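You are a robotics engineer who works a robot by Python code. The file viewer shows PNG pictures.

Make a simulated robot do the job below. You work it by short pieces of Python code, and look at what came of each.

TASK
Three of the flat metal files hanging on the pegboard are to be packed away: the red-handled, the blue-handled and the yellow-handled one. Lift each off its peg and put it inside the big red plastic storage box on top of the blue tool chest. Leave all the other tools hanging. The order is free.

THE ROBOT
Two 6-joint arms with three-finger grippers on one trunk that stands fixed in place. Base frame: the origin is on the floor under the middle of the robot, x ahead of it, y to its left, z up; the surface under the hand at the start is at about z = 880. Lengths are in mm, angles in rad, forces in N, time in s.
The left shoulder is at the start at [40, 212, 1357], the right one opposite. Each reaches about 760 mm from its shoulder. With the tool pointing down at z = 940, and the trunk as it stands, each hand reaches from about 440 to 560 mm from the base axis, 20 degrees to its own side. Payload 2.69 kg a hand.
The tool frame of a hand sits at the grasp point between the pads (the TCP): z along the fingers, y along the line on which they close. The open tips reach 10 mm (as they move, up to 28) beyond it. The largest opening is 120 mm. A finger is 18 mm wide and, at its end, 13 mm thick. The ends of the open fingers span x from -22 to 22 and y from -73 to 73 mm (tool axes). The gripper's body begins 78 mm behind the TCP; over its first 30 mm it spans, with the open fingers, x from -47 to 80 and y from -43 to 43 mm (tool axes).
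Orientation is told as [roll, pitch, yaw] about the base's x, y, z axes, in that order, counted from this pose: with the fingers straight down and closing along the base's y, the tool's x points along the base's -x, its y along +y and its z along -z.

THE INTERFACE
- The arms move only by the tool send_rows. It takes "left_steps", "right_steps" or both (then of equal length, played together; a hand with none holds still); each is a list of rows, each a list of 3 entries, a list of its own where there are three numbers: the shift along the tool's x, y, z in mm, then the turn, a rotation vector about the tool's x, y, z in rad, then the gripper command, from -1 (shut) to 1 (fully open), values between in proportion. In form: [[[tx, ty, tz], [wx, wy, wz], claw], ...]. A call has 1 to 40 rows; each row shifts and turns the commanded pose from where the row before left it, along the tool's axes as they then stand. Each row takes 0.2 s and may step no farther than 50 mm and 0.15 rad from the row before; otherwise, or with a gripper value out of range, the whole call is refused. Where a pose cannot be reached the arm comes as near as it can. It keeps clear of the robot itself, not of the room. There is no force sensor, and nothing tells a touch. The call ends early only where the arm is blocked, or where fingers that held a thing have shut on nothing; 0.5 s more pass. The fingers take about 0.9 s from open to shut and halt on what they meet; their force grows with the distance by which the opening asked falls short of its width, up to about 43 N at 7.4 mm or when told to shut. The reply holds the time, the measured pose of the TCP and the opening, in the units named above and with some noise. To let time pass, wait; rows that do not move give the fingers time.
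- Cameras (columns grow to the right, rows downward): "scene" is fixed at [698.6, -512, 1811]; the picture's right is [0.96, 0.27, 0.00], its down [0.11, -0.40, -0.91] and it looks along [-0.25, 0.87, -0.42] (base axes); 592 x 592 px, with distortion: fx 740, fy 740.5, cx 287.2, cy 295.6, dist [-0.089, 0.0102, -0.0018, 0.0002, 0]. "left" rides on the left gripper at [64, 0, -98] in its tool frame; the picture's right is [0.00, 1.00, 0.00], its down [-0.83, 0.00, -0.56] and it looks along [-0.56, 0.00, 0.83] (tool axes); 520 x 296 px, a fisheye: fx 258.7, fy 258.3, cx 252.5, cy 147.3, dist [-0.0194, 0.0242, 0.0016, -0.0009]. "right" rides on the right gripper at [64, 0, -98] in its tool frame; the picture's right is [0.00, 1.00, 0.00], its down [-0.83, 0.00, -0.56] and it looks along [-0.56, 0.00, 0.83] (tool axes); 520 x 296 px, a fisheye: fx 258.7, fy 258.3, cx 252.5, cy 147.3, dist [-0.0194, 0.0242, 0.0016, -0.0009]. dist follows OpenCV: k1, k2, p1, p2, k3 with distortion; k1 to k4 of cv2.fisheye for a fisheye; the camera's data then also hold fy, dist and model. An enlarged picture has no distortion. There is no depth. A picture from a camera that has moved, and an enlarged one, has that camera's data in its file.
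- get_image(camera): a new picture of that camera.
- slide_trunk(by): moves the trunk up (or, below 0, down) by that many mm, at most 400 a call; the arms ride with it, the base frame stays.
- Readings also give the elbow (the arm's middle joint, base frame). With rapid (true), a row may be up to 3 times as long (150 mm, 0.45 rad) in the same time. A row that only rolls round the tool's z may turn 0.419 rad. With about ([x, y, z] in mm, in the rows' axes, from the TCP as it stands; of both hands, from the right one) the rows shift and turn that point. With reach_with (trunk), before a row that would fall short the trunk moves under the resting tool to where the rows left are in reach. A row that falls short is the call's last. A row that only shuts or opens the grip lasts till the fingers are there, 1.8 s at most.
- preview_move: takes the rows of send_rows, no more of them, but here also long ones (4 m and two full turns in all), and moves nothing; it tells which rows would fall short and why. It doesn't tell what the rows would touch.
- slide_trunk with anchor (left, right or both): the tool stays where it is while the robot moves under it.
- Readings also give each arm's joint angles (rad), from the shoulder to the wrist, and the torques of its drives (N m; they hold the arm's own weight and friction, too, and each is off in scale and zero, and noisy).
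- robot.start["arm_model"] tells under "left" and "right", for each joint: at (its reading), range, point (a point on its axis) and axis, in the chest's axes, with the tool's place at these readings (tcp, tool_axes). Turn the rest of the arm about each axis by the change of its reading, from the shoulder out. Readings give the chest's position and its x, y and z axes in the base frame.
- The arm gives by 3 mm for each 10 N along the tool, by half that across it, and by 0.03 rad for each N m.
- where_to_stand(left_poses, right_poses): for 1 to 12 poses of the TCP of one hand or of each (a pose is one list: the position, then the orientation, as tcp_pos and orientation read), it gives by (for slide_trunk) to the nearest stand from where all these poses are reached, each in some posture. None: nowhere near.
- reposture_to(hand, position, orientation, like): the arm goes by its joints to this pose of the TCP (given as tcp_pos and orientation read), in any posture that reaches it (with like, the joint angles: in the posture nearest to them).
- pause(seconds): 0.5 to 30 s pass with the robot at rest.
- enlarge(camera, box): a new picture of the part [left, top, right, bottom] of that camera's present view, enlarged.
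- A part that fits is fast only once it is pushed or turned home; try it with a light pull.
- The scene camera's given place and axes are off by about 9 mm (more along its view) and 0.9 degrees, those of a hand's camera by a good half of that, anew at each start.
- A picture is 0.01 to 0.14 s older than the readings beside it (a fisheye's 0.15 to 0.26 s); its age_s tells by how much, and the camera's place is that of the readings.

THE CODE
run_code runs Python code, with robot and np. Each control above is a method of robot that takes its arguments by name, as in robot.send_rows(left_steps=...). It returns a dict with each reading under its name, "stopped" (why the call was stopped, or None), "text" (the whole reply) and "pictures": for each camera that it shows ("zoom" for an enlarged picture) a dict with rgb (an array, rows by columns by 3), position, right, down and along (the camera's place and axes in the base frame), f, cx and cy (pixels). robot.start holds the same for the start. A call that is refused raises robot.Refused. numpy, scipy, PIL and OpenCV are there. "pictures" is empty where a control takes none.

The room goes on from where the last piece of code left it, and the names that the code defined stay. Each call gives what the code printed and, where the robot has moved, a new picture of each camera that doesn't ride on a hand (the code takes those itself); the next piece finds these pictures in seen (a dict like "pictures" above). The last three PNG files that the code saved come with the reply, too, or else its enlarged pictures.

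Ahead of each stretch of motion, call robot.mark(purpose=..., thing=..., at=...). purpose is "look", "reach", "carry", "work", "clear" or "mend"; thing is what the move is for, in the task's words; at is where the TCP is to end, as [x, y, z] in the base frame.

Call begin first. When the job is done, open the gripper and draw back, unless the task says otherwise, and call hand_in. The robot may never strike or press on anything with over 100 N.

Request:
begin()

```text
The code runs in /workdir/runs/start0.
time: 0.0
left_tcp_pos: [308.5, 395.9, 1334.5]
left_orientation: [0.001, 0.001, 0.0]
left_grip_width: 120.0
left_joint angles: [-0.007, 2.4, 0.0, 1.775, 2.388, -1.412, 0.14]
left_joint torques: [4.96, 6.18, -0.31, -2.31, -0.01, 0.04, 0.02]
left_elbow: [70.7, 410.6, 1572.6]
right_tcp_pos: [552.6, -212.3, 1136.4]
right_orientation: [-0.001, 0.001, 0.001]
right_grip_width: 120.0
right_joint angles: [1.213, 0.0, 0.0, 0.798, 0.0, -2.011, 0.0]
right_joint torques: [15.87, -0.1, 1.19, 5.63, 0.09, -0.16, 0.04]
right_elbow: [322.5, -213.8, 1282.1]
trunk travel left (down, up): [-484.0, 13.0]
chest position: [0.3, -0.2, 1358.2]
chest axes: [[1.0, 0.0, -0.0002], [0.0, 1.0, -0.0002], [0.0002, 0.0002, 1.0]]
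at 0 s; pictures: scene
```

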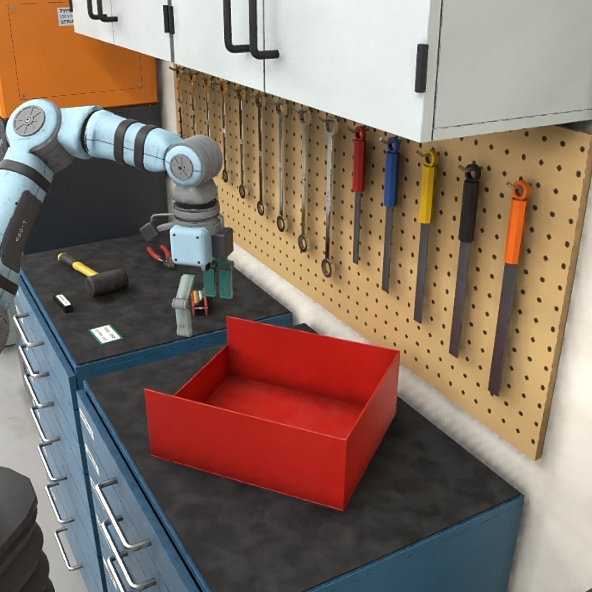

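```python
import cv2, json
from PIL import Image
s=robot.start
print(s.keys())
print(json.dumps(s['arm_model'],default=lambda o:np.asarray(o).tolist()))
p=s['pictures']['scene']; print({k:v for k,v in p.items() if k!='rgb'})
L=robot.get_image(camera='left'); R=robot.get_image(camera='right')
print(L['text'])
Image.fromarray(L['pictures']['left']['rgb']).resize((1040,592)).save('l.png')
Image.fromarray(R['pictures']['right']['rgb']).resize((1040,592)).save('r.png')
z=robot.enlarge(camera='scene',box=[330,100,560,330])
print({k:v for k,v in z['pictures']['zoom'].items() if k!='rgb'},z['pictures']['zoom']['rgb'].shape)
Image.fromarray(z['pictures']['zoom']['rgb']).save('z.png')
```

```text
dict_keys(['stopped', 'text', 'time', 'left_tcp_pos', 'left_orientation', 'left_grip_width', 'left_joint angles', 'left_joint torques', 'left_elbow', 'right_tcp_pos', 'right_orientation', 'right_grip_width', 'right_joint angles', 'right_joint torques', 'right_elbow', 'trunk travel left (down, up)', 'chest position', 'chest axes', 'pictures', 'arm_model'])
{"left": {"at": [-0.00768, 2.39948, 0.0, 1.77587, 2.38744, -1.41197, 0.1398], "range": [[-1.15192, 2.96706], [-0.40143, 2.56563], [0.0, 0.0], [0.03491, 2.51327], [-2.86234, 2.86234], [-2.00713, 2.00713], [-3.00197, 3.00197]], "point": [[39.8, 147.2, 0.1], [39.8, 211.9, 0.1], [40.2, 271.3, 65.0], [69.1, 409.9, 216.0], [149.7, 417.8, 223.9], [308.5, 395.4, 198.3], [308.5, 395.4, 143.3]], "axis": [[0.0, -1.0, -0.0002], [1.0, 0.0, -0.0075], [0.0, 0.0, 0.0], [-0.0051, 0.7371, -0.6757], [-0.9779, 0.1376, 0.1575], [-0.1394, -0.9902, -0.0005], [-0.0007, -0.0004, 1.0]], "slides": [false, false, false, false, false, false, false], "tcp": [308.6, 395.5, -22.1], "tool_axes": [[-1.0, 0.0, -0.0007], [0.0, 1.0, 0.0004], [0.0007, 0.0004, -1.0]]}, "right":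 {"at": [1.21283, 0.0, 0.0, 0.79692, 0.0, -2.0101, 0.00017], "range": [[-1.15192, 2.96706], [-0.40143, 2.56563], [0.0, 0.0], [0.03491, 2.51327], [-2.86234, 2.86234], [-2.00713, 2.00713], [-3.00197, 3.00197]], "point": [[39.8, -147.6, 0.1], [39.8, -212.3, 0.1], [122.1, -212.3, -30.7], [324.0, -212.3, -76.6], [405.0, -212.3, -69.2], [552.0, -212.3, -0.2], [552.0, -212.3, -55.2]], "axis": [[0.0, -1.0, -0.0002], [-0.3502, 0.0001, -0.9367], [0.0, 0.0, 0.0], [0.0, -1.0, -0.0001], [0.9052, -0.0001, 0.425], [0.0, -1.0, -0.0001], [-0.0002, 0.0001, -1.0]], "slides": [false, false, false, false, false, false, false], "tcp": [552.0, -212.2, -220.6], "tool_axes": [[-1.0, 0.0001, 0.0002], [0.0001, 1.0, 0.0001], [-0.0002, 0.0001, -1.0]]}}
{'position': array([ 698.6, -512. , 1811. ]), 'right': array([0.9622, 0.2723, 0.    ]), 'down': array([ 0.1146, -0.4048, -0.9072]), 'along': array([-0.2471,  0.8729, -0.4207]), 'f': 740.0, 'cx': 287.2, 'cy': 295.6, 'fy': 740.5, 'dist': array([-0.089 ,  0.0102, -0.0018,  0.0002,  0.    ]), 'model': 'radial', 'age_s': 0.045}
taken
{'position': array([ 698.6, -512. , 1811. ]), 'right': array([0.9622, 0.2723, 0.    ]), 'down': array([ 0.1146, -0.4048, -0.9072]), 'along': array([-0.2471,  0.8729, -0.4207]), 'f': 1866.2, 'cx': -108.1, 'cy': 502.3, 'age_s': 0.045} (592, 592, 3)
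at 0 s; pictures: l.png, r.png, z.png
```

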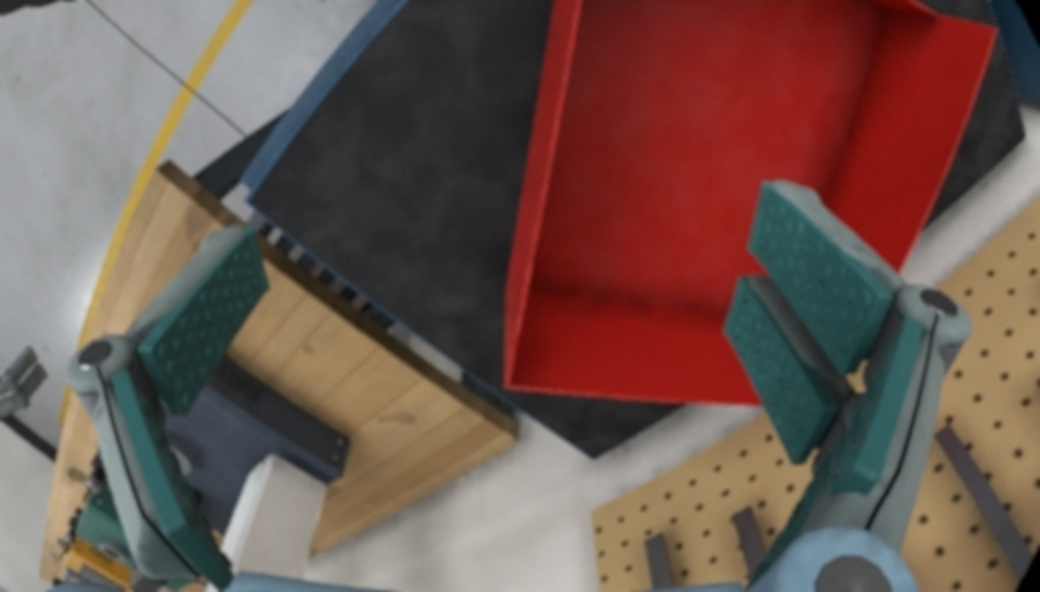

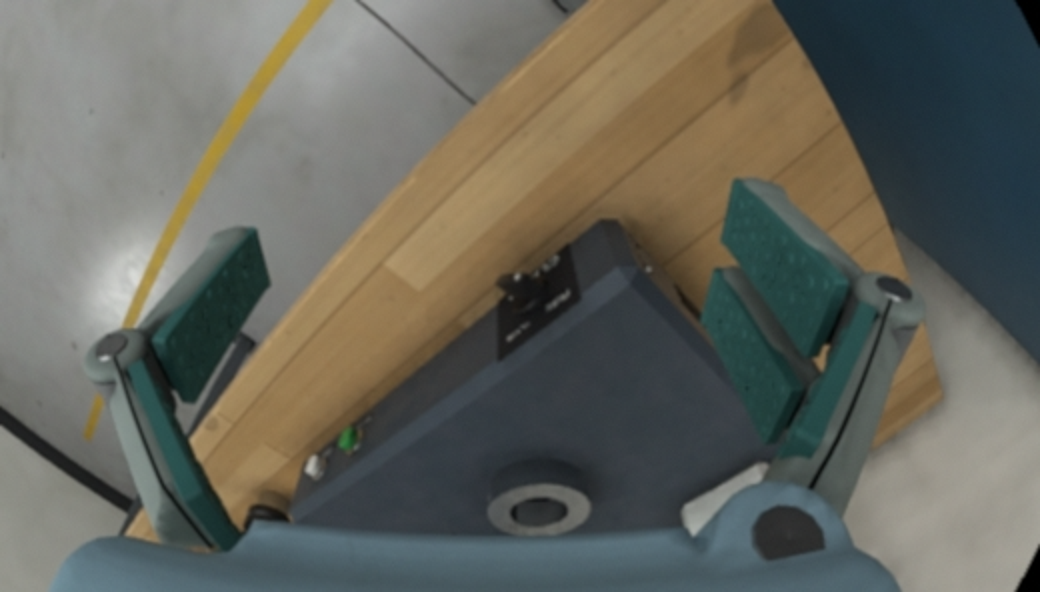

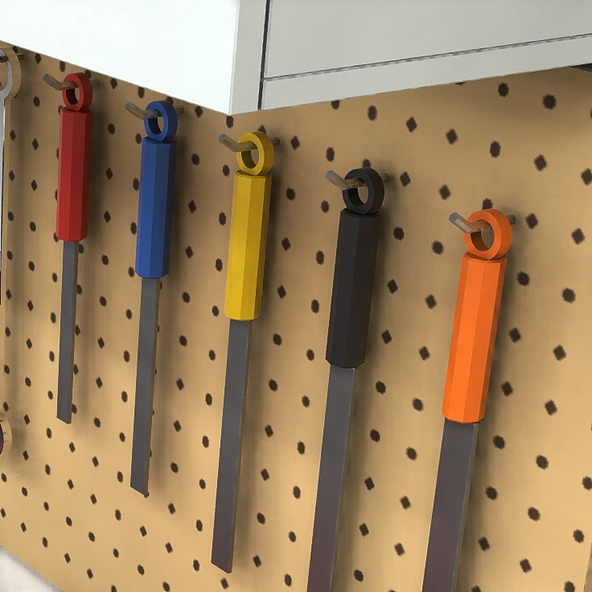

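```python
def ray(p,uv):
    uv=np.array(uv,float).reshape(-1,1,2)
    K=np.array([[p['f'],0,p['cx']],[0,p.get('fy',p['f']),p['cy']],[0,0,1]])
    if p.get('model')=='radial': n=cv2.undistortPoints(uv,K,np.array(p['dist'],float))
    elif p.get('model') is not None: n=cv2.fisheye.undistortPoints(uv,K,np.array(p['dist'],float))
    else: n=cv2.undistortPoints(uv,K,None)
    n=n.reshape(-1,2)
    d=n[:,:1]*np.array(p['right'])+n[:,1:]*np.array(p['down'])+np.array(p['along'])
    d/=np.linalg.norm(d,axis=1,keepdims=True)
    return np.array(p['position'],float),d.squeeze()
def proj(p,X):
    X=np.array(X,float).reshape(-1,3)-np.array(p['position'])
    c=np.stack([X@np.array(p['right']),X@np.array(p['down']),X@np.array(p['along'])],1)
    K=np.array([[p['f'],0,p['cx']],[0,p.get('fy',p['f']),p['cy']],[0,0,1]])
    z=np.zeros(3)
    if p.get('model')=='radial': u,_=cv2.projectPoints(c,z,z,K,np.array(p['dist'],float))
    elif p.get('model') is not None: u,_=cv2.fisheye.projectPoints(c.reshape(-1,1,3),z,z,K,np.array(p['dist'],float))
    else: u,_=cv2.projectPoints(c,z,z,K,None)
    return u.reshape(-1,2).squeeze()
def tri(*obs):
    A=np.zeros((3,3));b=np.zeros(3);rs=[]
    for p,uv in obs:
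        o,d=ray(p,uv);M=np.eye(3)-np.outer(d,d);A+=M;b+=M@o;rs.append((o,M))
    X=np.linalg.solve(A,b)
    return X,[round(float(np.linalg.norm(M@(X-o))),1) for o,M in rs]
def onz(p,uv,z):
    o,d=ray(p,uv);return o+d*(z-o[2])/d[2]
def zoom(cam,box,name=None):
    z=robot.enlarge(camera=cam,box=box)['pictures']['zoom']
    if name: Image.fromarray(z['rgb']).save(name)
    return z
np.set_printoptions(precision=3,suppress=True)
S0=s['pictures']['scene']; L0=L['pictures']['left']; Z0=z['pictures']['zoom']
print({k:v for k,v in L0.items() if k!='rgb'})
Z1=zoom('scene',[130,270,430,570],'z1.png')
Z2=zoom('left',[230,150,520,296],'z2.png')
Z3=zoom('scene',[370,280,570,520],'z3.png')
print(Z2['rgb'].shape,Z3['rgb'].shape)
```

```text
{'position': array([ 245.3,  396.2, 1432.8]), 'right': array([0.005, 1.   , 0.   ]), 'down': array([ 0.831, -0.004,  0.556]), 'along': array([ 0.556, -0.003, -0.831]), 'f': 258.7, 'cx': 252.5, 'cy': 147.3, 'fy': 258.3, 'dist': array([-0.019,  0.024,  0.002, -0.001]), 'model': 'fisheye', 'age_s': 0.217}
(520, 520, 3) (592, 592, 3)
at 0 s; pictures: z1.png, z2.png, z3.png
```

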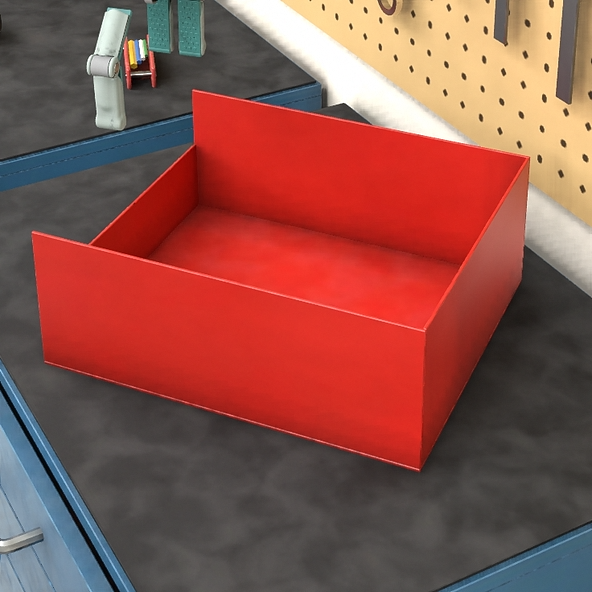

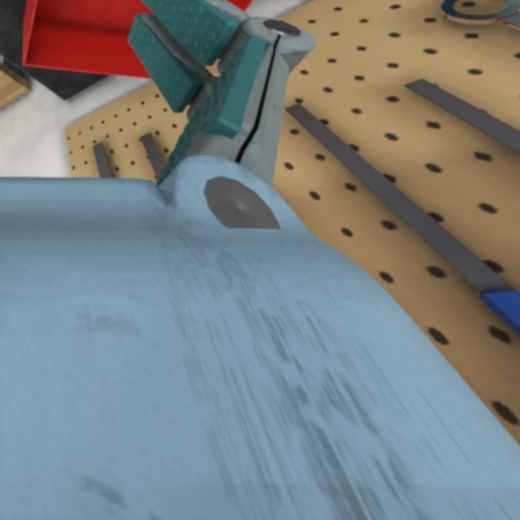

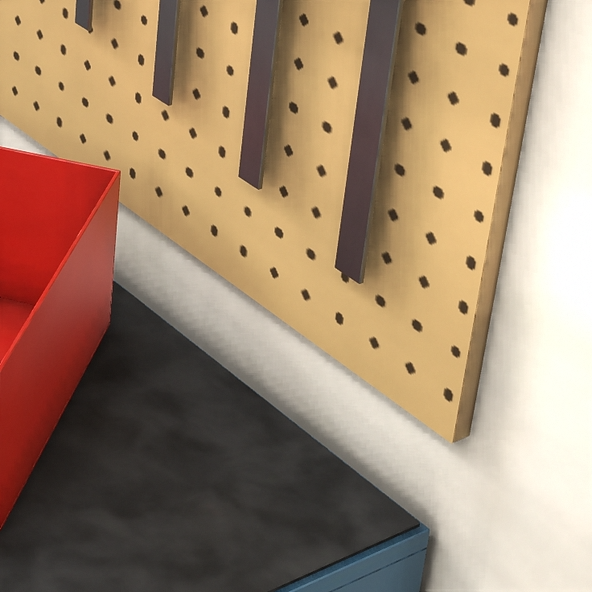

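```python
h=lambda u,v:((u+.5)/2-.5,(v+.5)/2-.5)
print('box near right top',tri((Z1,(425,330)),(L0,h(505,387))))
print('box back left top',tri((Z1,(192,90)),(L0,h(997,29))))
print('chest corner',tri((Z3,(420,524)),(L0,h(594,458))))
print('board corner',tri((Z3,(454,443)),(L0,h(594,512))))
print('orange tip',tri((Z3,(349,275)),(Z2,(99,143))))
print('black tip',tri((Z3,(250,184)),(Z2,(146,135))))
print('blue tip',tri((Z0,(139,490)),(Z2,(294,105))))
print('red tip',tri((Z0,(64,420)),(Z2,(414,83))))
print('blue handle bottom',tri((Z0,(151,278)),(Z2,(497,291))))
print(proj(S0,s['left_tcp_pos']))
Z4=zoom('scene',[345,115,445,215],'z4.png')
Z5=zoom('left',[420,150,520,296],'z5.png')
Z6=zoom('scene',[140,210,270,340],'z6.png')
```

```text
box near right top (array([ 531.279,  396.487, 1141.369]), [3.8, 3.8])
box back left top (array([ 209.372,  758.462, 1135.841]), [0.2, 0.2])
chest corner (array([809.499, 516.709, 998.213]), [4.0, 4.0])
board corner (array([ 821.883,  508.123, 1077.066]), [1.9, 1.9])
orange tip (array([ 744.504,  560.531, 1160.883]), [1.7, 1.7])
black tip (array([ 672.642,  630.521, 1183.327]), [0.0, 0.0])
blue tip (array([ 527.888,  780.55 , 1223.52 ]), [0.5, 0.5])
red tip (array([ 455.733,  849.554, 1246.584]), [1.4, 1.4])
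blue handle bottom (array([ 527.806,  771.752, 1396.234]), [2.2, 2.2])
[200.281 309.197]
at 0 s; pictures: z4.png, z5.png, z6.png
```

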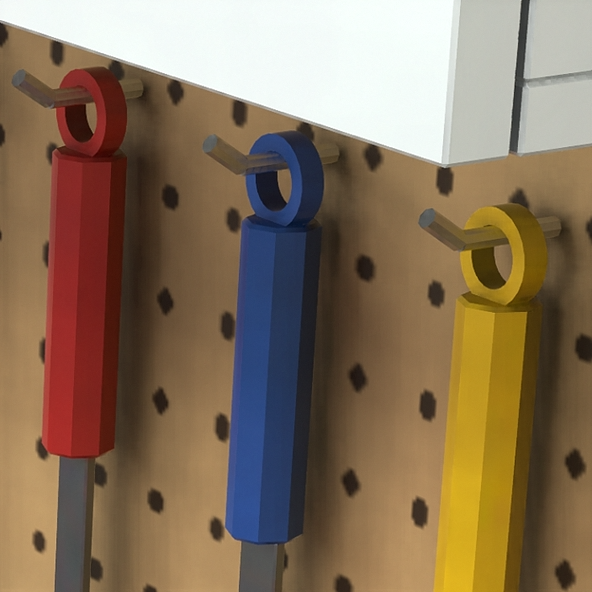

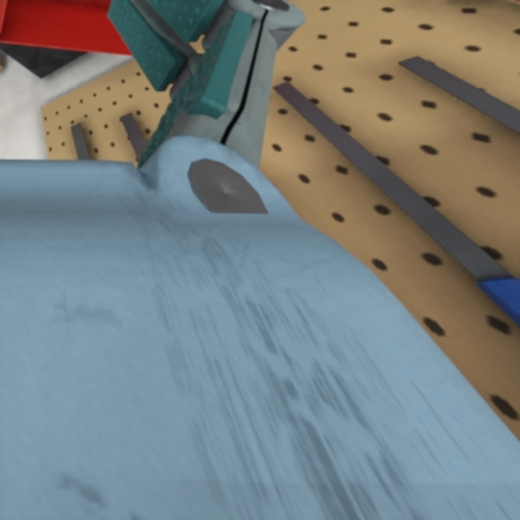

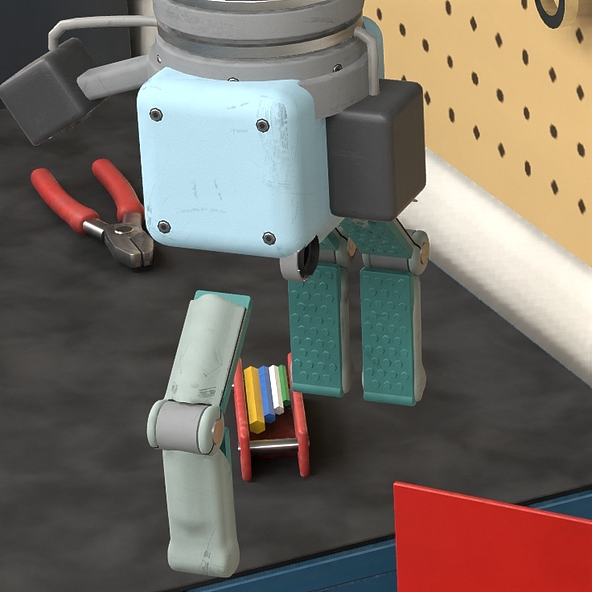

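```python
from scipy import ndimage as ndi
from scipy.optimize import least_squares
from scipy.spatial.transform import Rotation as Rot
def holes(p,amin=8,amax=900,k=31,thr=0.62):
    im=p['rgb'].astype(float); g=im[...,0]
    bg=cv2.medianBlur(p['rgb'],k).astype(float)
    m=g<thr*bg[...,0]
    lab,n=ndi.label(m); out=[]
    for i,sl in enumerate(ndi.find_objects(lab)):
        mm=lab[sl]==i+1; a=mm.sum()
        if a<amin or a>amax: continue
        if sl[0].start<3 or sl[1].start<3 or sl[0].stop>g.shape[0]-3 or sl[1].stop>g.shape[1]-3: continue
        y0,y1,x0,x1=max(sl[0].start-5,0),sl[0].stop+5,max(sl[1].start-5,0),sl[1].stop+5
        M=lab[y0:y1,x0:x1]==i+1
        ring=ndi.binary_dilation(M,iterations=4)&~ndi.binary_dilation(M,iterations=2)
        c=im[y0:y1,x0:x1][ring]
        ok=(c[:,1]/ (c[:,0]+1)>0.62)&(c[:,1]/(c[:,0]+1)<0.92)&(c[:,2]/(c[:,0]+1)>0.3)&(c[:,2]/(c[:,0]+1)<0.72)
        if ok.mean()<0.97: continue
        cy,cx=ndi.center_of_mass(mm); out.append((cx+sl[1].start,cy+sl[0].start))
    return np.array(out)
n0=np.array([1,1,0])/2**.5; t0=np.array([-1,1,0])/2**.5
def onwall(p,uv,d0=945,n=n0):
    o,d=ray(p,uv); d=np.atleast_2d(d); return (o+d*((d0-o@n)/(d@n))[:,None]).squeeze()
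Z7=zoom('scene',[230,90,420,300])
Z8=zoom('scene',[430,120,592,300])
Z9=zoom('left',[440,100,520,220],'z9.png')
Z10=zoom('left',[290,200,410,296],'z10.png')
def plotholes(lst,name,d0=945):
    im=np.full((800,1100,3),255,np.uint8)
    cols=[(255,0,0),(0,160,0),(0,0,255),(0,0,0),(255,0,255),(0,180,180),(255,140,0),(120,120,120)]
    for (p,H),c in zip(lst,cols):
        X=np.atleast_2d(onwall(p,H,d0))
        for x in X: cv2.circle(im,(int(800-x@t0),int(1750-x[2])),3,c,1)
    Image.fromarray(im).save(name)
HL=[(p,holes(p)) for p in (Z0,Z3,Z7,Z8,Z2,Z9,Z10)]
print([len(x[1]) for x in HL])
plotholes(HL,'h.png')
```

```text
[139, 79, 204, 61, 37, 19, 25]
at 0 s; pictures: z9.png, z10.png, h.png
```

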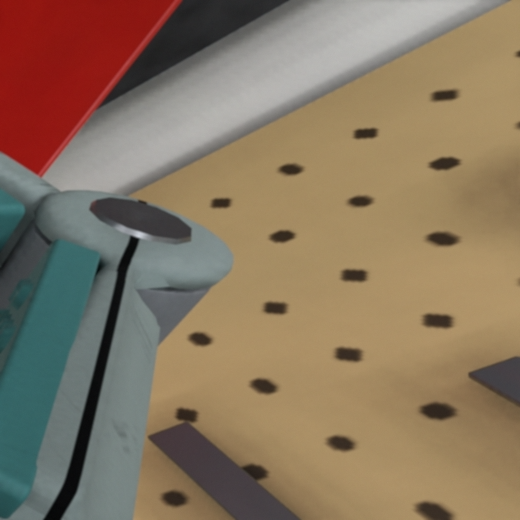

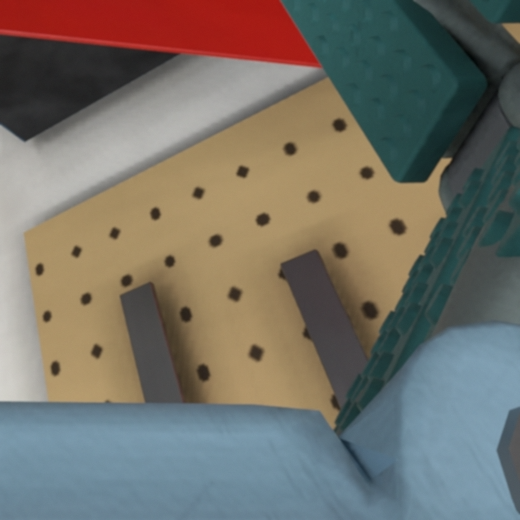

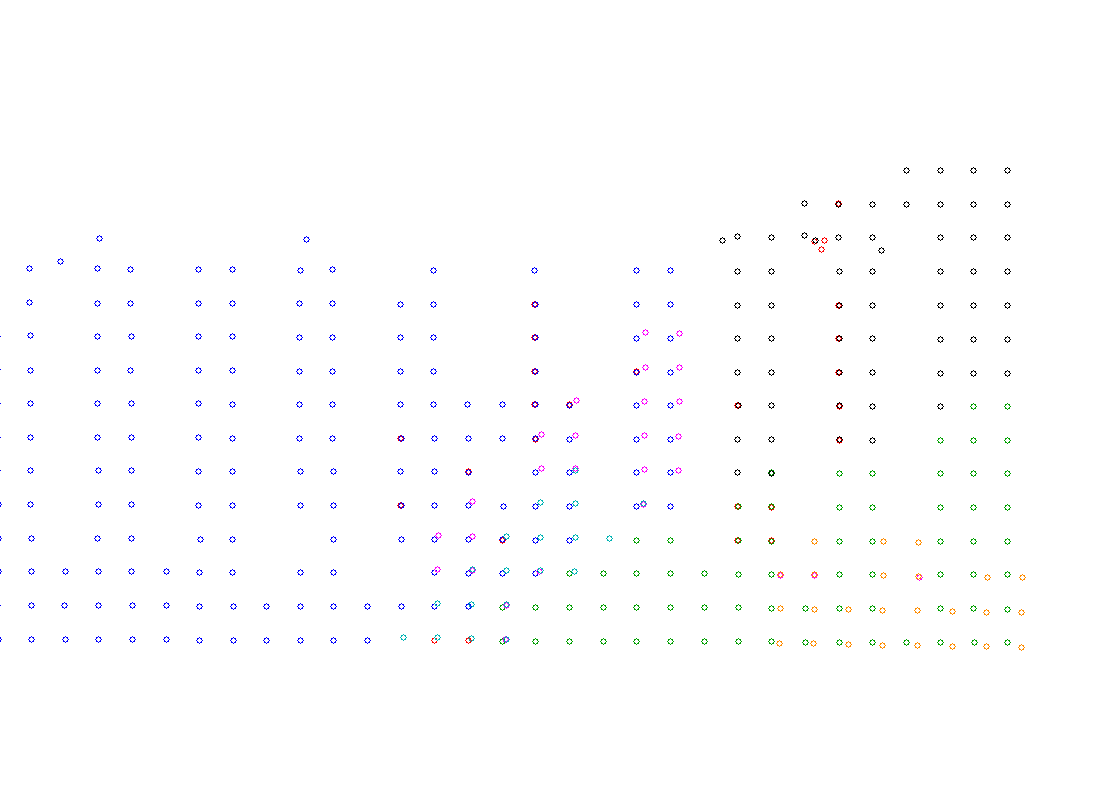

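```python
R0=np.diag([-1.,1,-1])
def Rof(o): return Rot.from_euler('xyz',o).as_matrix()@R0
def oof(Rm): return Rot.from_matrix(Rm@R0.T).as_euler('xyz')
def fix(p,e):
    A=np.stack([p['right'],p['down'],p['along']],1)
    B=A@Rot.from_rotvec(e[3:6]).as_matrix()
    q=dict(p); q['position']=np.array(p['position'])+A@e[:3]; q['right'],q['down'],q['along']=B.T
    return q
def frame(w):
    n=np.array([np.cos(w[0]),np.sin(w[0]),0]); t=np.array([-n[1],n[0],0]); return n,t
up=np.array([0,0,1.])
def gridpts(w,ij):
    n,t=frame(w)
    return n*w[1]+np.outer(w[2]+ij[:,0]*w[4],t)+np.outer(w[3]+ij[:,1]*w[5],up)
def assign(p,H,w,tol=0.2):
    n,t=frame(w); X=np.atleast_2d(onwall(p,H,w[1],n))
    f=np.stack([(X@t-w[2])/w[4],(X[:,2]-w[3])/w[5]],1); ij=np.round(f); ok=np.abs(f-ij).max(1)<tol
    return H[ok],ij[ok]
ws=np.array([np.pi/4,945,-207.5,1108,33.7,33.7]); wl=np.array([np.pi/4,945,-221,1106,34.4,34.4])
OBS=[]
for k,(p,H) in enumerate(HL):
    Hh,ij=assign(p,H,ws if k<4 else wl); OBS.append(('s' if k<4 else 'l',p,Hh,ij)); print(len(H),len(Hh))
T0=np.array(s['left_tcp_pos']);RT0=Rof(s['left_orientation'])
handf=[((21.5,60,10),(292,394)),((-21.5,60,10),(415,405)),((0,-71,9),(200,573))]
def res(x):
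    w=x[:6];es=x[6:12];el=x[12:18];r=[]
    for c,p,H,ij in OBS:
        q=fix(p,es if c=='s' else el); r.append(((proj(q,gridpts(w,ij))-H)/1.0).ravel())
    for a,uv in handf: r.append((proj(fix(Z6,es),T0+RT0@np.array(a))-uv)/5)
    r.append(es/np.array([5,5,8,.009,.009,.009])); r.append(el/np.array([3,3,4,.005,.005,.005]))
    return np.concatenate(r)
sol=least_squares(res,np.r_[ws,np.zeros(12)],loss='soft_l1',x_scale='jac')
x=sol.x; print(x[:6],x[6:12],x[12:],np.median(np.abs(sol.fun)),sol.fun[-18:])
print(np.sqrt(np.diag(np.linalg.inv(sol.jac.T@sol.jac))))
W=x[:6];ES=x[6:12];EL=x[12:18]; n,t=frame(W)
def wc(X): X=np.array(X); return np.array([X@n,X@t,X[2]])
def bc(a): return a[0]*n+a[1]*t+a[2]*up
def T2(name,ps,us,pl,ul):
    X,r=tri((fix(ps,ES),us),(fix(pl,EL),ul)); print(name,X,wc(X),r); return X
B1=T2('box near right top',Z1,(425,330),L0,h(505,387))
B3=T2('box back left top',Z1,(192,90),L0,h(997,29))
T2('chest corner',Z3,(420,524),Z10,(25,141))
T2('board corner',Z3,(454,443),Z10,(25,233))
T2('orange tip',Z3,(348,275),Z10,(136,290))
T2('black tip',Z3,(250,184),Z10,(299,257))
T2('blue tip',Z0,(139,490),Z9,(167,431))
T2('red tip',Z0,(64,420),Z2,(414,83))
T2('blue handle bottom',Z0,(151,278),Z2,(497,291))
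```

```text
139 135
79 79
204 202
61 58
37 37
19 19
25 25
[   0.784  934.347 -211.674 1112.161   33.48    33.46 ] [-2.521 -3.    -0.453 -0.004 -0.001  0.002] [-0.04   0.117  3.84  -0.006 -0.003 -0.01 ] 0.19651083864061292 [ 0.318 -0.251 -0.671  0.457  0.259 -0.104 -0.504 -0.6   -0.057 -0.415
 -0.069  0.187 -0.013  0.039  0.96  -1.272 -0.547 -2.027]
[0.004 3.957 3.333 2.704 0.253 0.252 4.357 1.063 7.613 0.    0.004 0.002
 2.656 2.093 1.551 0.002 0.003 0.004]
box near right top [ 529.928  394.743 1142.563] [ 654.003  -94.482 1142.563] [1.3, 1.3]
box back left top [ 212.481  740.442 1142.309] [ 673.185  374.466 1142.309] [0.3, 0.3]
chest corner [ 808.271  514.199 1001.406] [ 935.478 -206.355 1001.406] [0.5, 0.5]
board corner [ 819.427  504.65  1078.46 ] [ 936.64  -220.994 1078.46 ] [0.1, 0.1]
orange tip [ 741.321  554.29  1163.926] [ 916.358 -130.699 1163.926] [0.4, 0.4]
black tip [ 669.877  627.278 1182.747] [ 917.277  -28.568 1182.747] [0.6, 0.6]
blue tip [ 525.883  771.233 1224.13 ] [ 916.904  175.043 1224.13 ] [0.1, 0.1]
red tip [ 453.395  844.171 1244.42 ] [ 917.048  277.875 1244.42 ] [0.4, 0.4]
blue handle bottom [ 525.178  770.531 1393.014] [ 915.909  175.043 1393.014] [1.3, 1.3]
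at 0 s; pictures: none, as the robot has not moved
```

```python
ZR=zoom('scene',[338,115,388,165],'zr.png')
ZY=zoom('scene',[402,132,452,182],'zy.png')
ZC=zoom('scene',[392,0,592,200],'zc.png')
def onn(p,uv,d): return wc(onwall(fix(p,ES),uv,d,n))
def ont(p,uv,d): return wc(onwall(fix(p,ES),uv,d,t))
for nm,uv in [('nearleft top',(33,232)),('nearright top',(425,330)),('backright top',(529,157)),('backleft top',(192,90))]:
    X=onz(fix(Z1,ES),uv,1142.4); print(nm,X,wc(X))
for nm,uv in [('nearleft bot',(45,364)),('nearright bot',(419,472))]:
    X=onz(fix(Z1,ES),uv,1001); print(nm,X,wc(X))
print('ytip',onn(Z0,(221,570),917),'yhb',onn(Z0,(240,318),917))
```

```text
nearleft top [ 173.871  443.937 1142.4  ] [ 436.533  191.705 1142.4  ]
nearright top [ 530.48   396.689 1142.4  ] [ 655.767  -93.494 1142.4  ]
backright top [ 570.259  692.311 1142.4  ] [ 892.625   87.816 1142.4  ]
backleft top [ 212.488  739.76  1142.4  ] [ 672.709  373.978 1142.4  ]
nearleft bot [ 172.833  444.025 1001.   ] [ 435.859  192.5   1001.   ]
nearright bot [ 530.167  396.335 1001.   ] [ 655.295  -93.523 1001.   ]
ytip [ 917.      73.594 1201.485] yhb [ 917.      75.302 1391.841]
at 0 s; pictures: zr.png, zy.png, zc.png
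```

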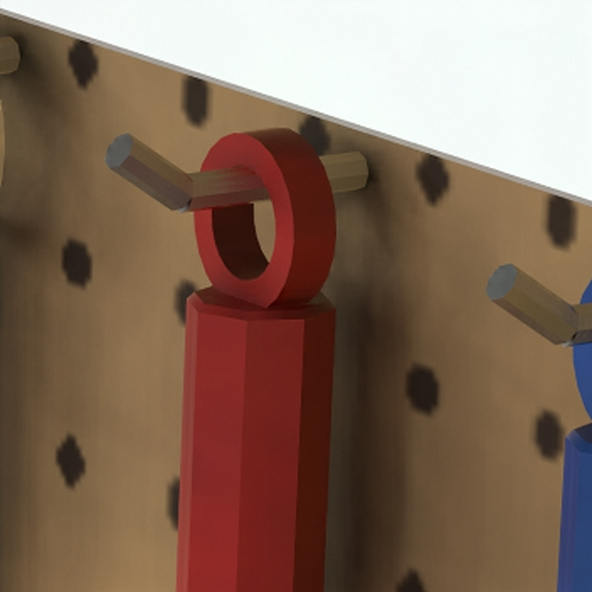

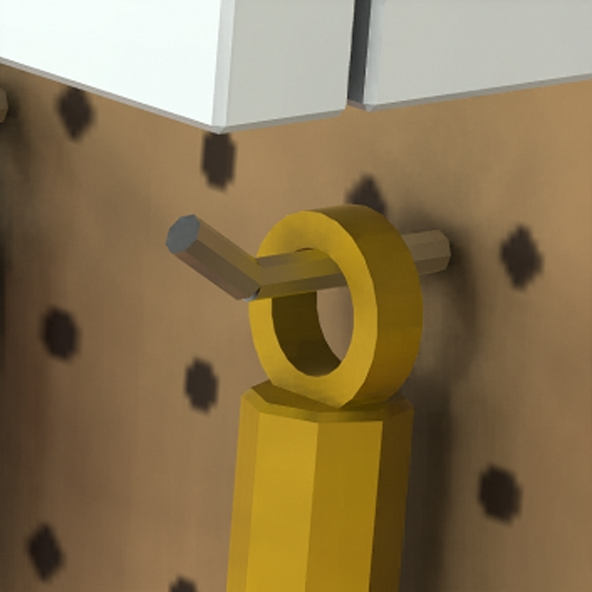

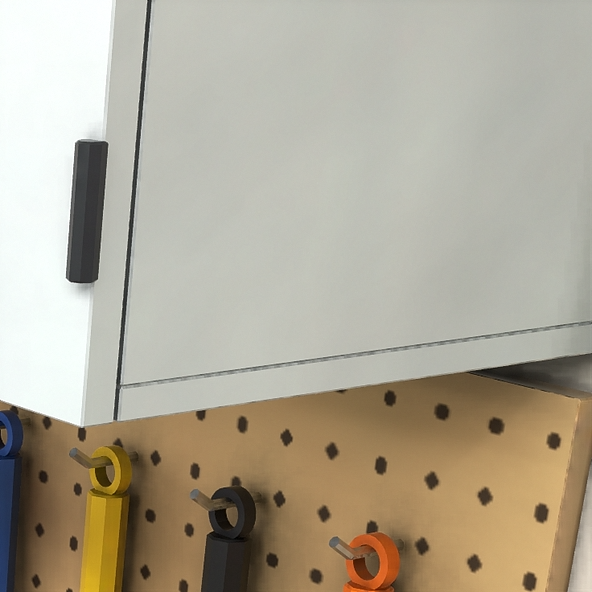

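```python
a=onn(ZR,(360,171),W[1]); print('red peg root',a)
print('bend',ont(ZR,(186,193),a[1]),'tip',ont(ZR,(120,151),a[1]))
for nm,uv in [('ring front top',(238,133)),('inner top',(243,164)),('inner bot',(250,281)),('front centre',(243,222))]: print(nm,ont(ZR,uv,a[1]),onn(ZR,uv,912))
print('inner L/R',onn(ZR,(211,215),912),onn(ZR,(275,230),912))
a=onn(ZY,(441,249),W[1]); print('yellow peg root',a)
print('bend',ont(ZY,(251,279),a[1]),'tip',ont(ZY,(182,234),a[1]))
for nm,uv in [('ring front top',(311,210)),('inner top',(311,248)),('inner bot',(317,375)),('front centre',(313,311))]: print(nm,ont(ZY,uv,a[1]),onn(ZY,uv,912))
print('inner L/R',onn(ZY,(272,305),912),onn(ZY,(354,318),912))
a=onn(Z4,(335,152),W[1]); print('blue peg root',a)
print('bend',ont(Z4,(244,165),a[1]),'tip',ont(Z4,(211,144),a[1]))
o,d1=ray(fix(ZY,ES),(235,500));o,d2=ray(fix(ZY,ES),(405,510)); print('handle width',np.linalg.norm(d1-d2)*np.linalg.norm(bc([917,74,1480])-o))
print('handle top',onn(ZY,(328,400),917))
for tt in(-220,-260,-300): print(tt,ont(ZC,(82,426),tt),ont(ZC,(591,353),tt))
print('board top',onn(ZC,(580,400),W[1]))
AM=s['arm_model']['left']; Q0=np.array(AM['at']); RG=np.array(AM['range'])
def fk(q,cz=1358.2):
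    Rm=np.eye(3);pp=np.zeros(3);pts=[]
    for i in range(7):
        P=np.array(AM['point'][i]);ax=np.array(AM['axis'][i]); pts.append(Rm@P+pp)
        if i==2: continue
        Ri=Rot.from_rotvec(ax/np.linalg.norm(ax)*(q[i]-Q0[i])).as_matrix()
        pp=pp+Rm@(P-Ri@P);Rm=Rm@Ri
    off=np.array([0.3,-0.2,cz])
    return Rm@np.array(AM['tcp'])+pp+off, Rm@np.array(AM['tool_axes']).T, np.array(pts)+off
print(fk(np.array(s['left_joint angles'])))
print(wc([40,212,1358]))
```

```text
red peg root [ 934.347  276.867 1510.828]
bend [ 901.104  276.867 1510.97 ] tip [ 888.365  276.867 1518.942]
ring front top [ 910.567  276.867 1519.392] [ 912.     278.948 1518.85 ]
inner top [ 911.752  276.867 1514.383] [ 912.     277.227 1514.288]
inner bot [ 913.981  276.867 1495.565] [ 912.     274.005 1496.371]
front centre [ 912.188  276.867 1505.159] [ 912.     276.595 1505.233]
inner L/R [ 912.     285.602 1504.582] [ 912.     267.673 1505.722]
yellow peg root [ 934.347   72.486 1511.264]
bend [ 900.53    72.486 1511.229] tip [ 887.724   72.486 1519.15 ]
ring front top [ 910.261   72.486 1519.757] [ 912.      74.554 1519.1  ]
inner top [ 910.808   72.486 1514.327] [ 912.      73.902 1513.868]
inner bot [ 913.739   72.486 1495.865] [ 912.      70.426 1496.573]
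front centre [ 912.081   72.486 1505.226] [ 912.      72.389 1505.258]
inner L/R [ 912.      81.305 1504.106] [ 912.      63.566 1506.258]
blue peg root [ 934.347  174.66  1511.224]
bend [ 900.874  174.66  1511.226] tip [ 888.434  174.66  1518.9  ]
handle width 23.782262769375766
handle top [ 917.      73.547 1491.593]
-220 [ 652.419 -220.    1622.117] [ 938.615 -220.    1621.421]
-260 [ 619.551 -260.    1634.221] [ 887.686 -260.    1633.569]
-300 [ 586.683 -300.    1646.325] [ 836.757 -300.    1645.717]
board top [ 934.347 -221.922 1601.27 ]
(array([ 309.053,  395.332, 1336.532]), array([[-1.   , -0.001,  0.002],
       [-0.001,  1.   ,  0.   ],
       [-0.002,  0.   , -1.   ]]), array([[  40.1  ,  147.   , 1358.3  ],
       [  40.1  ,  211.7  , 1358.3  ],
       [  40.456,  271.066, 1423.231],
       [  69.254,  409.588, 1574.323],
       [ 149.839,  417.53 , 1582.333],
       [ 308.686,  395.237, 1556.932],
       [ 308.752,  395.236, 1501.932]]))
[ 177.985  121.924 1358.   ]
at 0 s; pictures: none, as the robot has not moved
```

```python
from scipy.spatial.transform import Slerp
IDX=[0,1,3,4,5,6]
def ik(P,Rm,q0,cz=1358.2):
    def f(v):
        q=np.zeros(7);q[IDX]=v;p,r,_=fk(q,cz)
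        return np.r_[p-P,300*Rot.from_matrix(r@Rm.T).as_rotvec(),0.02*(v-q0[IDX])]
    so=least_squares(f,np.clip(q0[IDX],RG[IDX,0]+1e-4,RG[IDX,1]-1e-4),bounds=(RG[IDX,0],RG[IDX,1]))
    q=np.zeros(7);q[IDX]=so.x;return q,np.linalg.norm(so.fun[:6])
RGR=np.stack([-up,t,n],1); print(np.linalg.det(RGR))
PEG={'red':276.9,'blue':174.7,'yellow':72.5}
BC=np.array([371.6,568.2,1001]); byaw=np.arctan2(-47.5,357.3); bu=np.array([np.cos(byaw),np.sin(byaw),0]); bv=np.array([-bu[1],bu[0],0])
def trace(path,q,every=1):
    for k,(P,Rm) in enumerate([p[:2] for p in path]):
        q,e=ik(P,Rm,q); pts=fk(q)[2]
        if k%every==0 or k==len(path)-1: print(k,np.round(wc(P)),np.round(q,2),round(e,1),'elb',np.round(wc(pts[3])),'wr',np.round(wc(pts[5])))
    return q
def swing(Pa,Ra,Pb,Rb,N):
    sl=Slerp([0,1],Rot.from_matrix([Ra,Rb])); wa=Pa-220*Ra[:,2]; wb=Pb-220*Rb[:,2]; out=[]
    for a in np.linspace(0,1,N+1)[1:]:
        Rm=sl(a).as_matrix(); out.append((wa+(wb-wa)*a+220*Rm[:,2],Rm))
    return out
q=np.array(s['left_joint angles']);P,Rm=T0,RT0
for c,(u,v) in [('yellow',(58,-85)),('blue',(45,-30)),('red',(25,25))]:
    print(c)
    pre=bc([830,PEG[c],1420]);g=bc([901,PEG[c],1420]);out=bc([850,PEG[c],1436])
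    q=trace(swing(P,Rm,pre,RGR,6),q); q=trace(swing(pre,RGR,g,RGR,3),q)
    Rp=Rof([0,-0.04,byaw]); pl=BC+u*bu+v*bv+32*up
    q=trace(swing(out,RGR,pl+170*up,Rp,6),q); q=trace(swing(pl+170*up,Rp,pl,Rp,2),q)
    P,Rm=pl+170*up,Rp
```

```text
1.0
yellow
0 [ 571.   45. 1320.] [-0.07  2.34  0.    1.75  2.17 -1.15  0.28] 0.0 elb [ 356.  241. 1561.] wr [ 517.   64. 1532.]
1 [ 643.   34. 1320.] [-0.14  2.3   0.    1.71  1.91 -0.92  0.49] 0.0 elb [ 371.  237. 1549.] wr [ 535.   66. 1510.]
2 [ 707.   32. 1334.] [-0.22  2.28  0.    1.66  1.57 -0.72  0.8 ] 0.0 elb [ 384.  230. 1538.] wr [ 554.   67. 1488.]
3 [ 762.   37. 1357.] [-0.32  2.26  0.    1.6   1.1  -0.61  1.26] 0.0 elb [ 397.  221. 1528.] wr [ 572.   69. 1465.]
4 [ 804.   51. 1388.] [-0.42  2.26  0.    1.52  0.6  -0.63  1.8 ] 0.0 elb [ 409.  209. 1518.] wr [ 591.   71. 1443.]
5 [ 830.   72. 1420.] [-0.54  2.27  0.    1.43  0.25 -0.78  2.23] 0.0 elb [ 422.  195. 1506.] wr [ 610.   72. 1420.]
0 [ 854.   72. 1420.] [-0.65  2.32  0.    1.27  0.27 -0.68  2.3 ] 0.0 elb [ 430.  174. 1500.] wr [ 633.   72. 1420.]
1 [ 877.   72. 1420.] [-0.77  2.36  0.    1.08  0.29 -0.56  2.36] 0.0 elb [ 440.  152. 1488.] wr [ 657.   72. 1420.]
2 [ 901.   72. 1420.] [-0.92  2.4   0.    0.84  0.35 -0.42  2.39] 0.0 elb [ 451.  129. 1467.] wr [ 681.   72. 1420.]
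0 [ 842.   45. 1381.] [-0.61  2.33  0.    1.28  0.59 -0.45  1.89] 0.0 elb [ 426.  174. 1508.] wr [ 629.   69. 1434.]
1 [ 819.   26. 1328.] [-0.62  2.34  0.    1.28  1.2  -0.33  1.22] 0.0 elb [ 427.  171. 1508.] wr [ 629.   65. 1432.]
2 [ 783.   16. 1280.] [-0.63  2.35  0.    1.29  1.91 -0.4   0.45] 0.0 elb [ 427.  167. 1508.] wr [ 628.   61. 1430.]
3 [ 738.   16. 1241.] [-0.65  2.36  0.    1.29  2.28 -0.59  0.03] 0.0 elb [ 428.  164. 1508.] wr [ 628.   57. 1428.]
4 [ 686.   25. 1215.] [-0.66  2.37  0.    1.29  2.44 -0.83 -0.2 ] 0.0 elb [ 428.  160. 1508.] wr [ 627.   53. 1425.]
5 [ 632.   42. 1203.] [-0.67  2.38  0.    1.29  2.51 -1.08 -0.35] 0.0 elb [ 429.  156. 1508.] wr [ 627.   49. 1423.]
0 [ 632.   42. 1118.] [-0.87  2.36  0.    1.32  2.54 -0.85 -0.37] 0.0 elb [ 449.  142. 1471.] wr [ 627.   49. 1338.]
1 [ 632.   42. 1033.] [-1.15  2.41  0.    1.25  2.73 -0.66 -0.5 ] 1.2 elb [ 465.  113. 1422.] wr [ 626.   50. 1254.]
blue
0 [ 683.   42. 1212.] [-0.6   2.31  0.    1.33  2.35 -0.84 -0.18] 0.0 elb [ 426.  180. 1505.] wr [ 624.   70. 1423.]
1 [ 731.   50. 1236.] [-0.54  2.23  0.    1.37  2.09 -0.63  0.08] 0.0 elb [ 423.  204. 1499.] wr [ 621.   91. 1422.]
2 [ 773.   67. 1272.] [-0.46  2.15  0.    1.39  1.66 -0.49  0.48] 0.0 elb [ 419.  228. 1489.] wr [ 618.  112. 1422.]
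3 [ 806.   94. 1317.] [-0.37  2.06  0.    1.41  1.07 -0.45  1.01] 0.0 elb [ 414.  252. 1476.] wr [ 615.  133. 1421.]
4 [ 825.  131. 1368.] [-0.26  1.95  0.    1.43  0.55 -0.53  1.45] 0.0 elb [ 408.  276. 1457.] wr [ 612.  154. 1421.]
5 [ 830.  175. 1420.] [-0.11  1.83  0.    1.43  0.18 -0.65  1.69] 0.0 elb [ 403.  297. 1429.] wr [ 610.  175. 1420.]
0 [ 854.  175. 1420.] [-0.35  1.98  0.    1.27  0.11 -0.54  2.  ] 0.0 elb [ 414.  266. 1458.] wr [ 633.  175. 1420.]
1 [ 877.  175. 1420.] [-0.55  2.08  0.    1.08  0.05 -0.43  2.26] 0.0 elb [ 428.  233. 1466.] wr [ 657.  175. 1420.]
2 [ 901.  175. 1420.] [-0.77  2.17  0.    0.83 -0.04 -0.3   2.54] 0.0 elb [ 444.  199. 1457.] wr [ 681.  175. 1420.]
0 [ 848.  138. 1381.] [-0.39  2.05  0.    1.25  0.66 -0.37  1.47] 0.0 elb [ 416.  252. 1473.] wr [ 635.  161. 1434.]
1 [ 831.  109. 1328.] [-0.47  2.11  0.    1.22  1.42 -0.33  0.72] 0.0 elb [ 421.  234. 1480.] wr [ 641.  148. 1432.]
2 [ 801.   89. 1280.] [-0.55  2.17  0.    1.18  2.03 -0.46  0.1 ] 0.0 elb [ 427.  216. 1484.] wr [ 646.  134. 1430.]
3 [ 761.   79. 1241.] [-0.62  2.22  0.    1.14  2.33 -0.68 -0.22] 0.0 elb [ 432.  199. 1486.] wr [ 652.  120. 1428.]
4 [ 716.   79. 1215.] [-0.69  2.27  0.    1.09  2.48 -0.93 -0.41] 0.0 elb [ 436.  181. 1486.] wr [ 657.  107. 1425.]
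5 [ 668.   86. 1203.] [-0.76  2.32  0.    1.04  2.56 -1.19 -0.55] 0.0 elb [ 441.  164. 1484.] wr [ 663.   93. 1423.]
0 [ 668.   86. 1118.] [-0.96  2.3   0.    1.08  2.63 -0.97 -0.58] 0.0 elb [ 457.  153. 1447.] wr [ 663.   93. 1338.]
1 [ 668.   86. 1033.] [-1.15  2.3   0.    1.13  2.73 -0.73 -0.63] 14.8 elb [ 466.  143. 1413.] wr [ 648.   97. 1261.]
red
0 [ 712.   96. 1212.] [-0.64  2.21  0.    1.13  2.4  -0.93 -0.39] 0.0 elb [ 433.  199. 1483.] wr [ 654.  124. 1423.]
1 [ 755.  113. 1236.] [-0.5   2.09  0.    1.19  2.16 -0.72 -0.19] 0.0 elb [ 424.  235. 1474.] wr [ 645.  154. 1422.]
2 [ 791.  140. 1272.] [-0.33  1.96  0.    1.23  1.79 -0.58  0.08] 0.0 elb [ 413.  270. 1454.] wr [ 636.  185. 1422.]
3 [ 818.  177. 1317.] [-0.07  1.78  0.    1.26  1.31 -0.56  0.37] 0.0 elb [ 403.  302. 1416.] wr [ 627.  216. 1421.]
4 [ 831.  223. 1368.] [ 0.28  1.57  0.    1.21  0.92 -0.6   0.44] 9.2 elb [ 404.  310. 1366.] wr [ 627.  243. 1425.]
5 [ 830.  277. 1420.] [ 0.32  1.57  0.    1.1   0.61 -0.42  0.77] 24.3 elb [ 403.  311. 1367.] wr [ 632.  271. 1430.]
0 [ 854.  277. 1420.] [ 0.28  1.57  0.    1.07  0.6  -0.36  0.8 ] 2.1 elb [ 404.  311. 1366.] wr [ 635.  276. 1421.]
1 [ 877.  277. 1420.] [ 0.91  1.26  0.    0.86  0.73 -0.49 -0.  ] 0.0 elb [ 437.  258. 1325.] wr [ 657.  277. 1420.]
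2 [ 901.  277. 1420.] [ 1.35  1.12  0.    0.49  0.81 -0.45 -0.54] 0.0 elb [ 457.  216. 1357.] wr [ 681.  277. 1420.]
0 [ 853.  231. 1381.] [ 0.74  1.33  0.    1.07  0.85 -0.78  0.02] 0.0 elb [ 426.  276. 1326.] wr [ 640.  255. 1434.]
1 [ 841.  194. 1328.] [ 0.9   1.21  0.    1.03  0.82 -1.08 -0.22] 0.0 elb [ 441.  247. 1316.] wr [ 651.  232. 1432.]
2 [ 817.  165. 1280.] [ 1.01  1.11  0.    0.97  0.73 -1.36 -0.39] 0.0 elb [ 452.  220. 1313.] wr [ 662.  210. 1430.]
3 [ 782.  146. 1241.] [ 1.11  1.02  0.    0.9   0.62 -1.61 -0.54] 0.0 elb [ 460.  194. 1315.] wr [ 672.  187. 1428.]
4 [ 742.  137. 1215.] [ 1.2   0.94  0.    0.8   0.47 -1.84 -0.69] 0.0 elb [ 466.  169. 1322.] wr [ 683.  165. 1425.]
5 [ 699.  136. 1203.] [ 1.34  0.86  0.    0.62  0.23 -2.01 -0.88] 2.8 elb [ 471.  143. 1342.] wr [ 697.  143. 1423.]
0 [ 699.  136. 1118.] [ 1.02  0.89  0.    0.73  0.47 -1.87 -0.78] 0.0 elb [ 460.  161. 1285.] wr [ 694.  143. 1338.]
1 [ 699.  136. 1033.] [ 0.92  0.84  0.    0.55  0.5  -1.61 -0.82] 0.0 elb [ 454.  154. 1261.] wr [ 694.  143. 1253.]
at 0 s; pictures: none, as the robot has not moved
```

```python
qs=np.array([-1.0,2.3,0,1.2,2.6,-0.8,-0.5])
for cz in (1358,1335,1315):
    print('cz',cz)
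    for u in (15,35,58):
        row=[]
        for v in (-90,-60,-30,0,30,60):
            q,e=ik(BC+u*bu+v*bv+32*up,Rof([0,-0.04,byaw]),qs,cz); row.append(f'{v}:({q[0]:.2f},{q[1]:.2f},{q[3]:.2f},e{e:.0f})')
        print(' u',u,*row)
    for u in (-58,-40):
        row=[]
        for v in (-70,0,70):
            q,e=ik(BC+u*bu+v*bv+32*up,Rof([0,-0.04,byaw+np.pi]),qs+np.r_[0,0,0,0,0,0,np.pi],cz); row.append(f'{v}:({np.round(q,2)},e{e:.0f})')
        print(' B u',u,*row)
    for yaw in (0,0.07,0.14):
        Rg=Rot.from_rotvec(up*yaw).as_matrix()@RGR; row=[]
        for nn,zz in((901,1419),(901,1425),(860,1435),(830,1419)):
            q,e=ik(bc([nn,PEG['red']-16*yaw,zz]),Rg,np.array([-0.77,2.17,0,0.83,-0.04,-0.3,2.54]),cz); row.append(f'{np.round(q[IDX],2)} e{e:.0f}')
        print(' red',yaw,*row)
```

```text
cz 1358
 u 15 -90:(-1.01,2.26,1.47,e0) -60:(-1.06,2.25,1.32,e0) -30:(-1.14,2.24,1.14,e0) 0:(-1.15,2.21,1.06,e13) 30:(-1.15,2.18,1.00,e28) 60:(-1.15,2.15,0.94,e44)
 u 35 -90:(-1.08,2.34,1.38,e0) -60:(-1.13,2.32,1.22,e0) -30:(-1.15,2.28,1.13,e9) 0:(-1.15,2.24,1.06,e23) 30:(-1.15,2.21,1.00,e38) 60:(-1.15,2.18,0.95,e54)
 u 58 -90:(-1.15,2.41,1.26,e0) -60:(-1.15,2.37,1.19,e10) -30:(-1.15,2.32,1.12,e22) 0:(-1.15,2.28,1.06,e35) 30:(-1.15,2.24,1.00,e50) 60:(-1.15,2.21,0.95,e65)
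 B u -58 -70:([-0.81  1.97  0.    1.57  1.98 -0.81  3.  ],e3) 0:([-1.01  2.04  0.    1.19  2.38 -0.83  2.55],e0) 70:([-1.15  2.04  0.    0.9   2.63 -0.91  2.27],e24)
 B u -40 -70:([-0.89  2.07  0.    1.52  2.11 -0.74  2.95],e0) 0:([-1.1   2.12  0.    1.12  2.53 -0.83  2.49],e0) 70:([-1.15  2.07  0.    0.91  2.64 -0.9   2.3 ],e32)
 red 0 [-0.63  1.98  0.71 -0.71 -0.14  3.  ] e12 [-0.62  1.98  0.7  -0.71 -0.13  3.  ] e12 [-0.03  1.76  1.01  0.48 -0.24  1.26] e0 [ 0.31  1.57  1.1   0.61 -0.42  0.78] e24
 red 0.07 [-0.78  2.03  0.61 -0.56 -0.14  3.  ] e1 [-0.77  2.04  0.6  -0.56 -0.13  3.  ] e1 [-0.09  1.8   1.05  0.33 -0.35  1.48] e0 [ 0.29  1.57  1.18  0.4  -0.53  0.99] e21
 red 0.14 [-0.79  2.06  0.63 -0.02 -0.2   2.49] e0 [-0.79  2.07  0.62  0.02 -0.18  2.45] e0 [-0.18  1.85  1.08  0.27 -0.45  1.63] e0 [ 0.27  1.57  1.24  0.28 -0.65  1.12] e15
cz 1335
 u 15 -90:(-0.91,2.23,1.50,e0) -60:(-0.97,2.22,1.35,e0) -30:(-1.05,2.22,1.18,e0) 0:(-1.15,2.23,0.98,e1) 30:(-1.15,2.19,0.92,e17) 60:(-1.15,2.16,0.87,e34)
 u 35 -90:(-0.99,2.32,1.41,e0) -60:(-1.04,2.30,1.26,e0) -30:(-1.13,2.29,1.08,e0) 0:(-1.15,2.26,0.98,e12) 30:(-1.15,2.23,0.93,e27) 60:(-1.15,2.19,0.88,e44)
 u 58 -90:(-1.07,2.40,1.30,e0) -60:(-1.13,2.38,1.13,e0) -30:(-1.15,2.34,1.04,e10) 0:(-1.15,2.30,0.98,e24) 30:(-1.15,2.26,0.93,e39) 60:(-1.15,2.23,0.88,e56)
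 B u -58 -70:([-0.69  1.93  0.    1.57  1.94 -0.92  3.  ],e6) 0:([-0.88  2.    0.    1.23  2.26 -0.91  2.62],e0) 70:([-1.15  2.06  0.    0.82  2.66 -1.    2.24],e15)
 B u -40 -70:([-0.77  2.03  0.    1.55  2.04 -0.85  2.99],e0) 0:([-0.98  2.09  0.    1.16  2.42 -0.9   2.55],e0) 70:([-1.15  2.09  0.    0.83  2.67 -0.99  2.27],e23)
 red 0 [-0.6   2.    0.68 -0.71 -0.09  3.  ] e13 [-0.59  2.01  0.67 -0.71 -0.07  3.  ] e13 [-0.08  1.83  0.97  0.64 -0.22  1.19] e0 [ 0.42  1.57  1.12  0.69 -0.49  0.63] e18
 red 0.07 [-0.75  2.05  0.57 -0.57 -0.08  3.  ] e2 [-0.74  2.06  0.56 -0.57 -0.06  3.  ] e3 [-0.12  1.86  1.01  0.45 -0.32  1.42] e0 [ 0.39  1.57  1.19  0.49 -0.58  0.85] e14
 red 0.14 [-0.78  2.09  0.57  0.18 -0.13  2.3 ] e0 [-0.78  2.09  0.55  0.27 -0.11  2.21] e0 [-0.19  1.9   1.04  0.39 -0.42  1.56] e0 [ 0.37  1.57  1.25  0.36 -0.68  0.99] e8
cz 1315
 u 15 -90:(-0.83,2.21,1.52,e0) -60:(-0.89,2.20,1.38,e0) -30:(-0.97,2.20,1.21,e0) 0:(-1.08,2.22,1.00,e0) 30:(-1.15,2.21,0.85,e9) 60:(-1.15,2.18,0.80,e27)
 u 35 -90:(-0.91,2.30,1.43,e0) -60:(-0.97,2.28,1.28,e0) -30:(-1.06,2.28,1.10,e0) 0:(-1.15,2.28,0.91,e3) 30:(-1.15,2.24,0.86,e19) 60:(-1.15,2.21,0.81,e37)
 u 58 -90:(-1.00,2.38,1.32,e0) -60:(-1.06,2.36,1.16,e0) -30:(-1.15,2.35,0.97,e1) 0:(-1.15,2.31,0.91,e16) 30:(-1.15,2.28,0.87,e31) 60:(-1.15,2.24,0.82,e48)
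 B u -58 -70:([-0.6   1.91  0.    1.58  1.91 -1.02  3.  ],e9) 0:([-0.77  1.97  0.    1.25  2.18 -0.99  2.66],e0) 70:([-1.15  2.08  0.    0.75  2.69 -1.08  2.21],e8)
 B u -40 -70:([-0.68  2.    0.    1.56  2.01 -0.93  3.  ],e1) 0:([-0.89  2.06  0.    1.18  2.34 -0.96  2.59],e0) 70:([-1.15  2.11  0.    0.76  2.69 -1.06  2.24],e16)
 red 0 [-0.58  2.03  0.65 -0.71 -0.04  3.  ] e14 [-0.58  2.03  0.64 -0.71 -0.02  3.  ] e15 [-0.12  1.89  0.92  0.83 -0.19  1.07] e0 [ 0.49  1.57  1.13  0.73 -0.54  0.55] e11
 red 0.07 [-0.73  2.08  0.53 -0.57 -0.02  3.  ] e4 [-0.86  2.1   0.36  0.49  0.1   2.06] e0 [-0.15  1.92  0.97  0.59 -0.3   1.35] e0 [ 0.47  1.57  1.2   0.55 -0.62  0.75] e7
 red 0.14 [-0.8   2.11  0.49  0.67 -0.07  1.83] e0 [-0.81  2.12  0.45  1.09 -0.05  1.42] e0 [-0.2   1.95  1.    0.5  -0.4   1.5 ] e0 [ 0.44  1.57  1.26  0.41 -0.7   0.89] e2
at 0 s; pictures: none, as the robot has not moved
```

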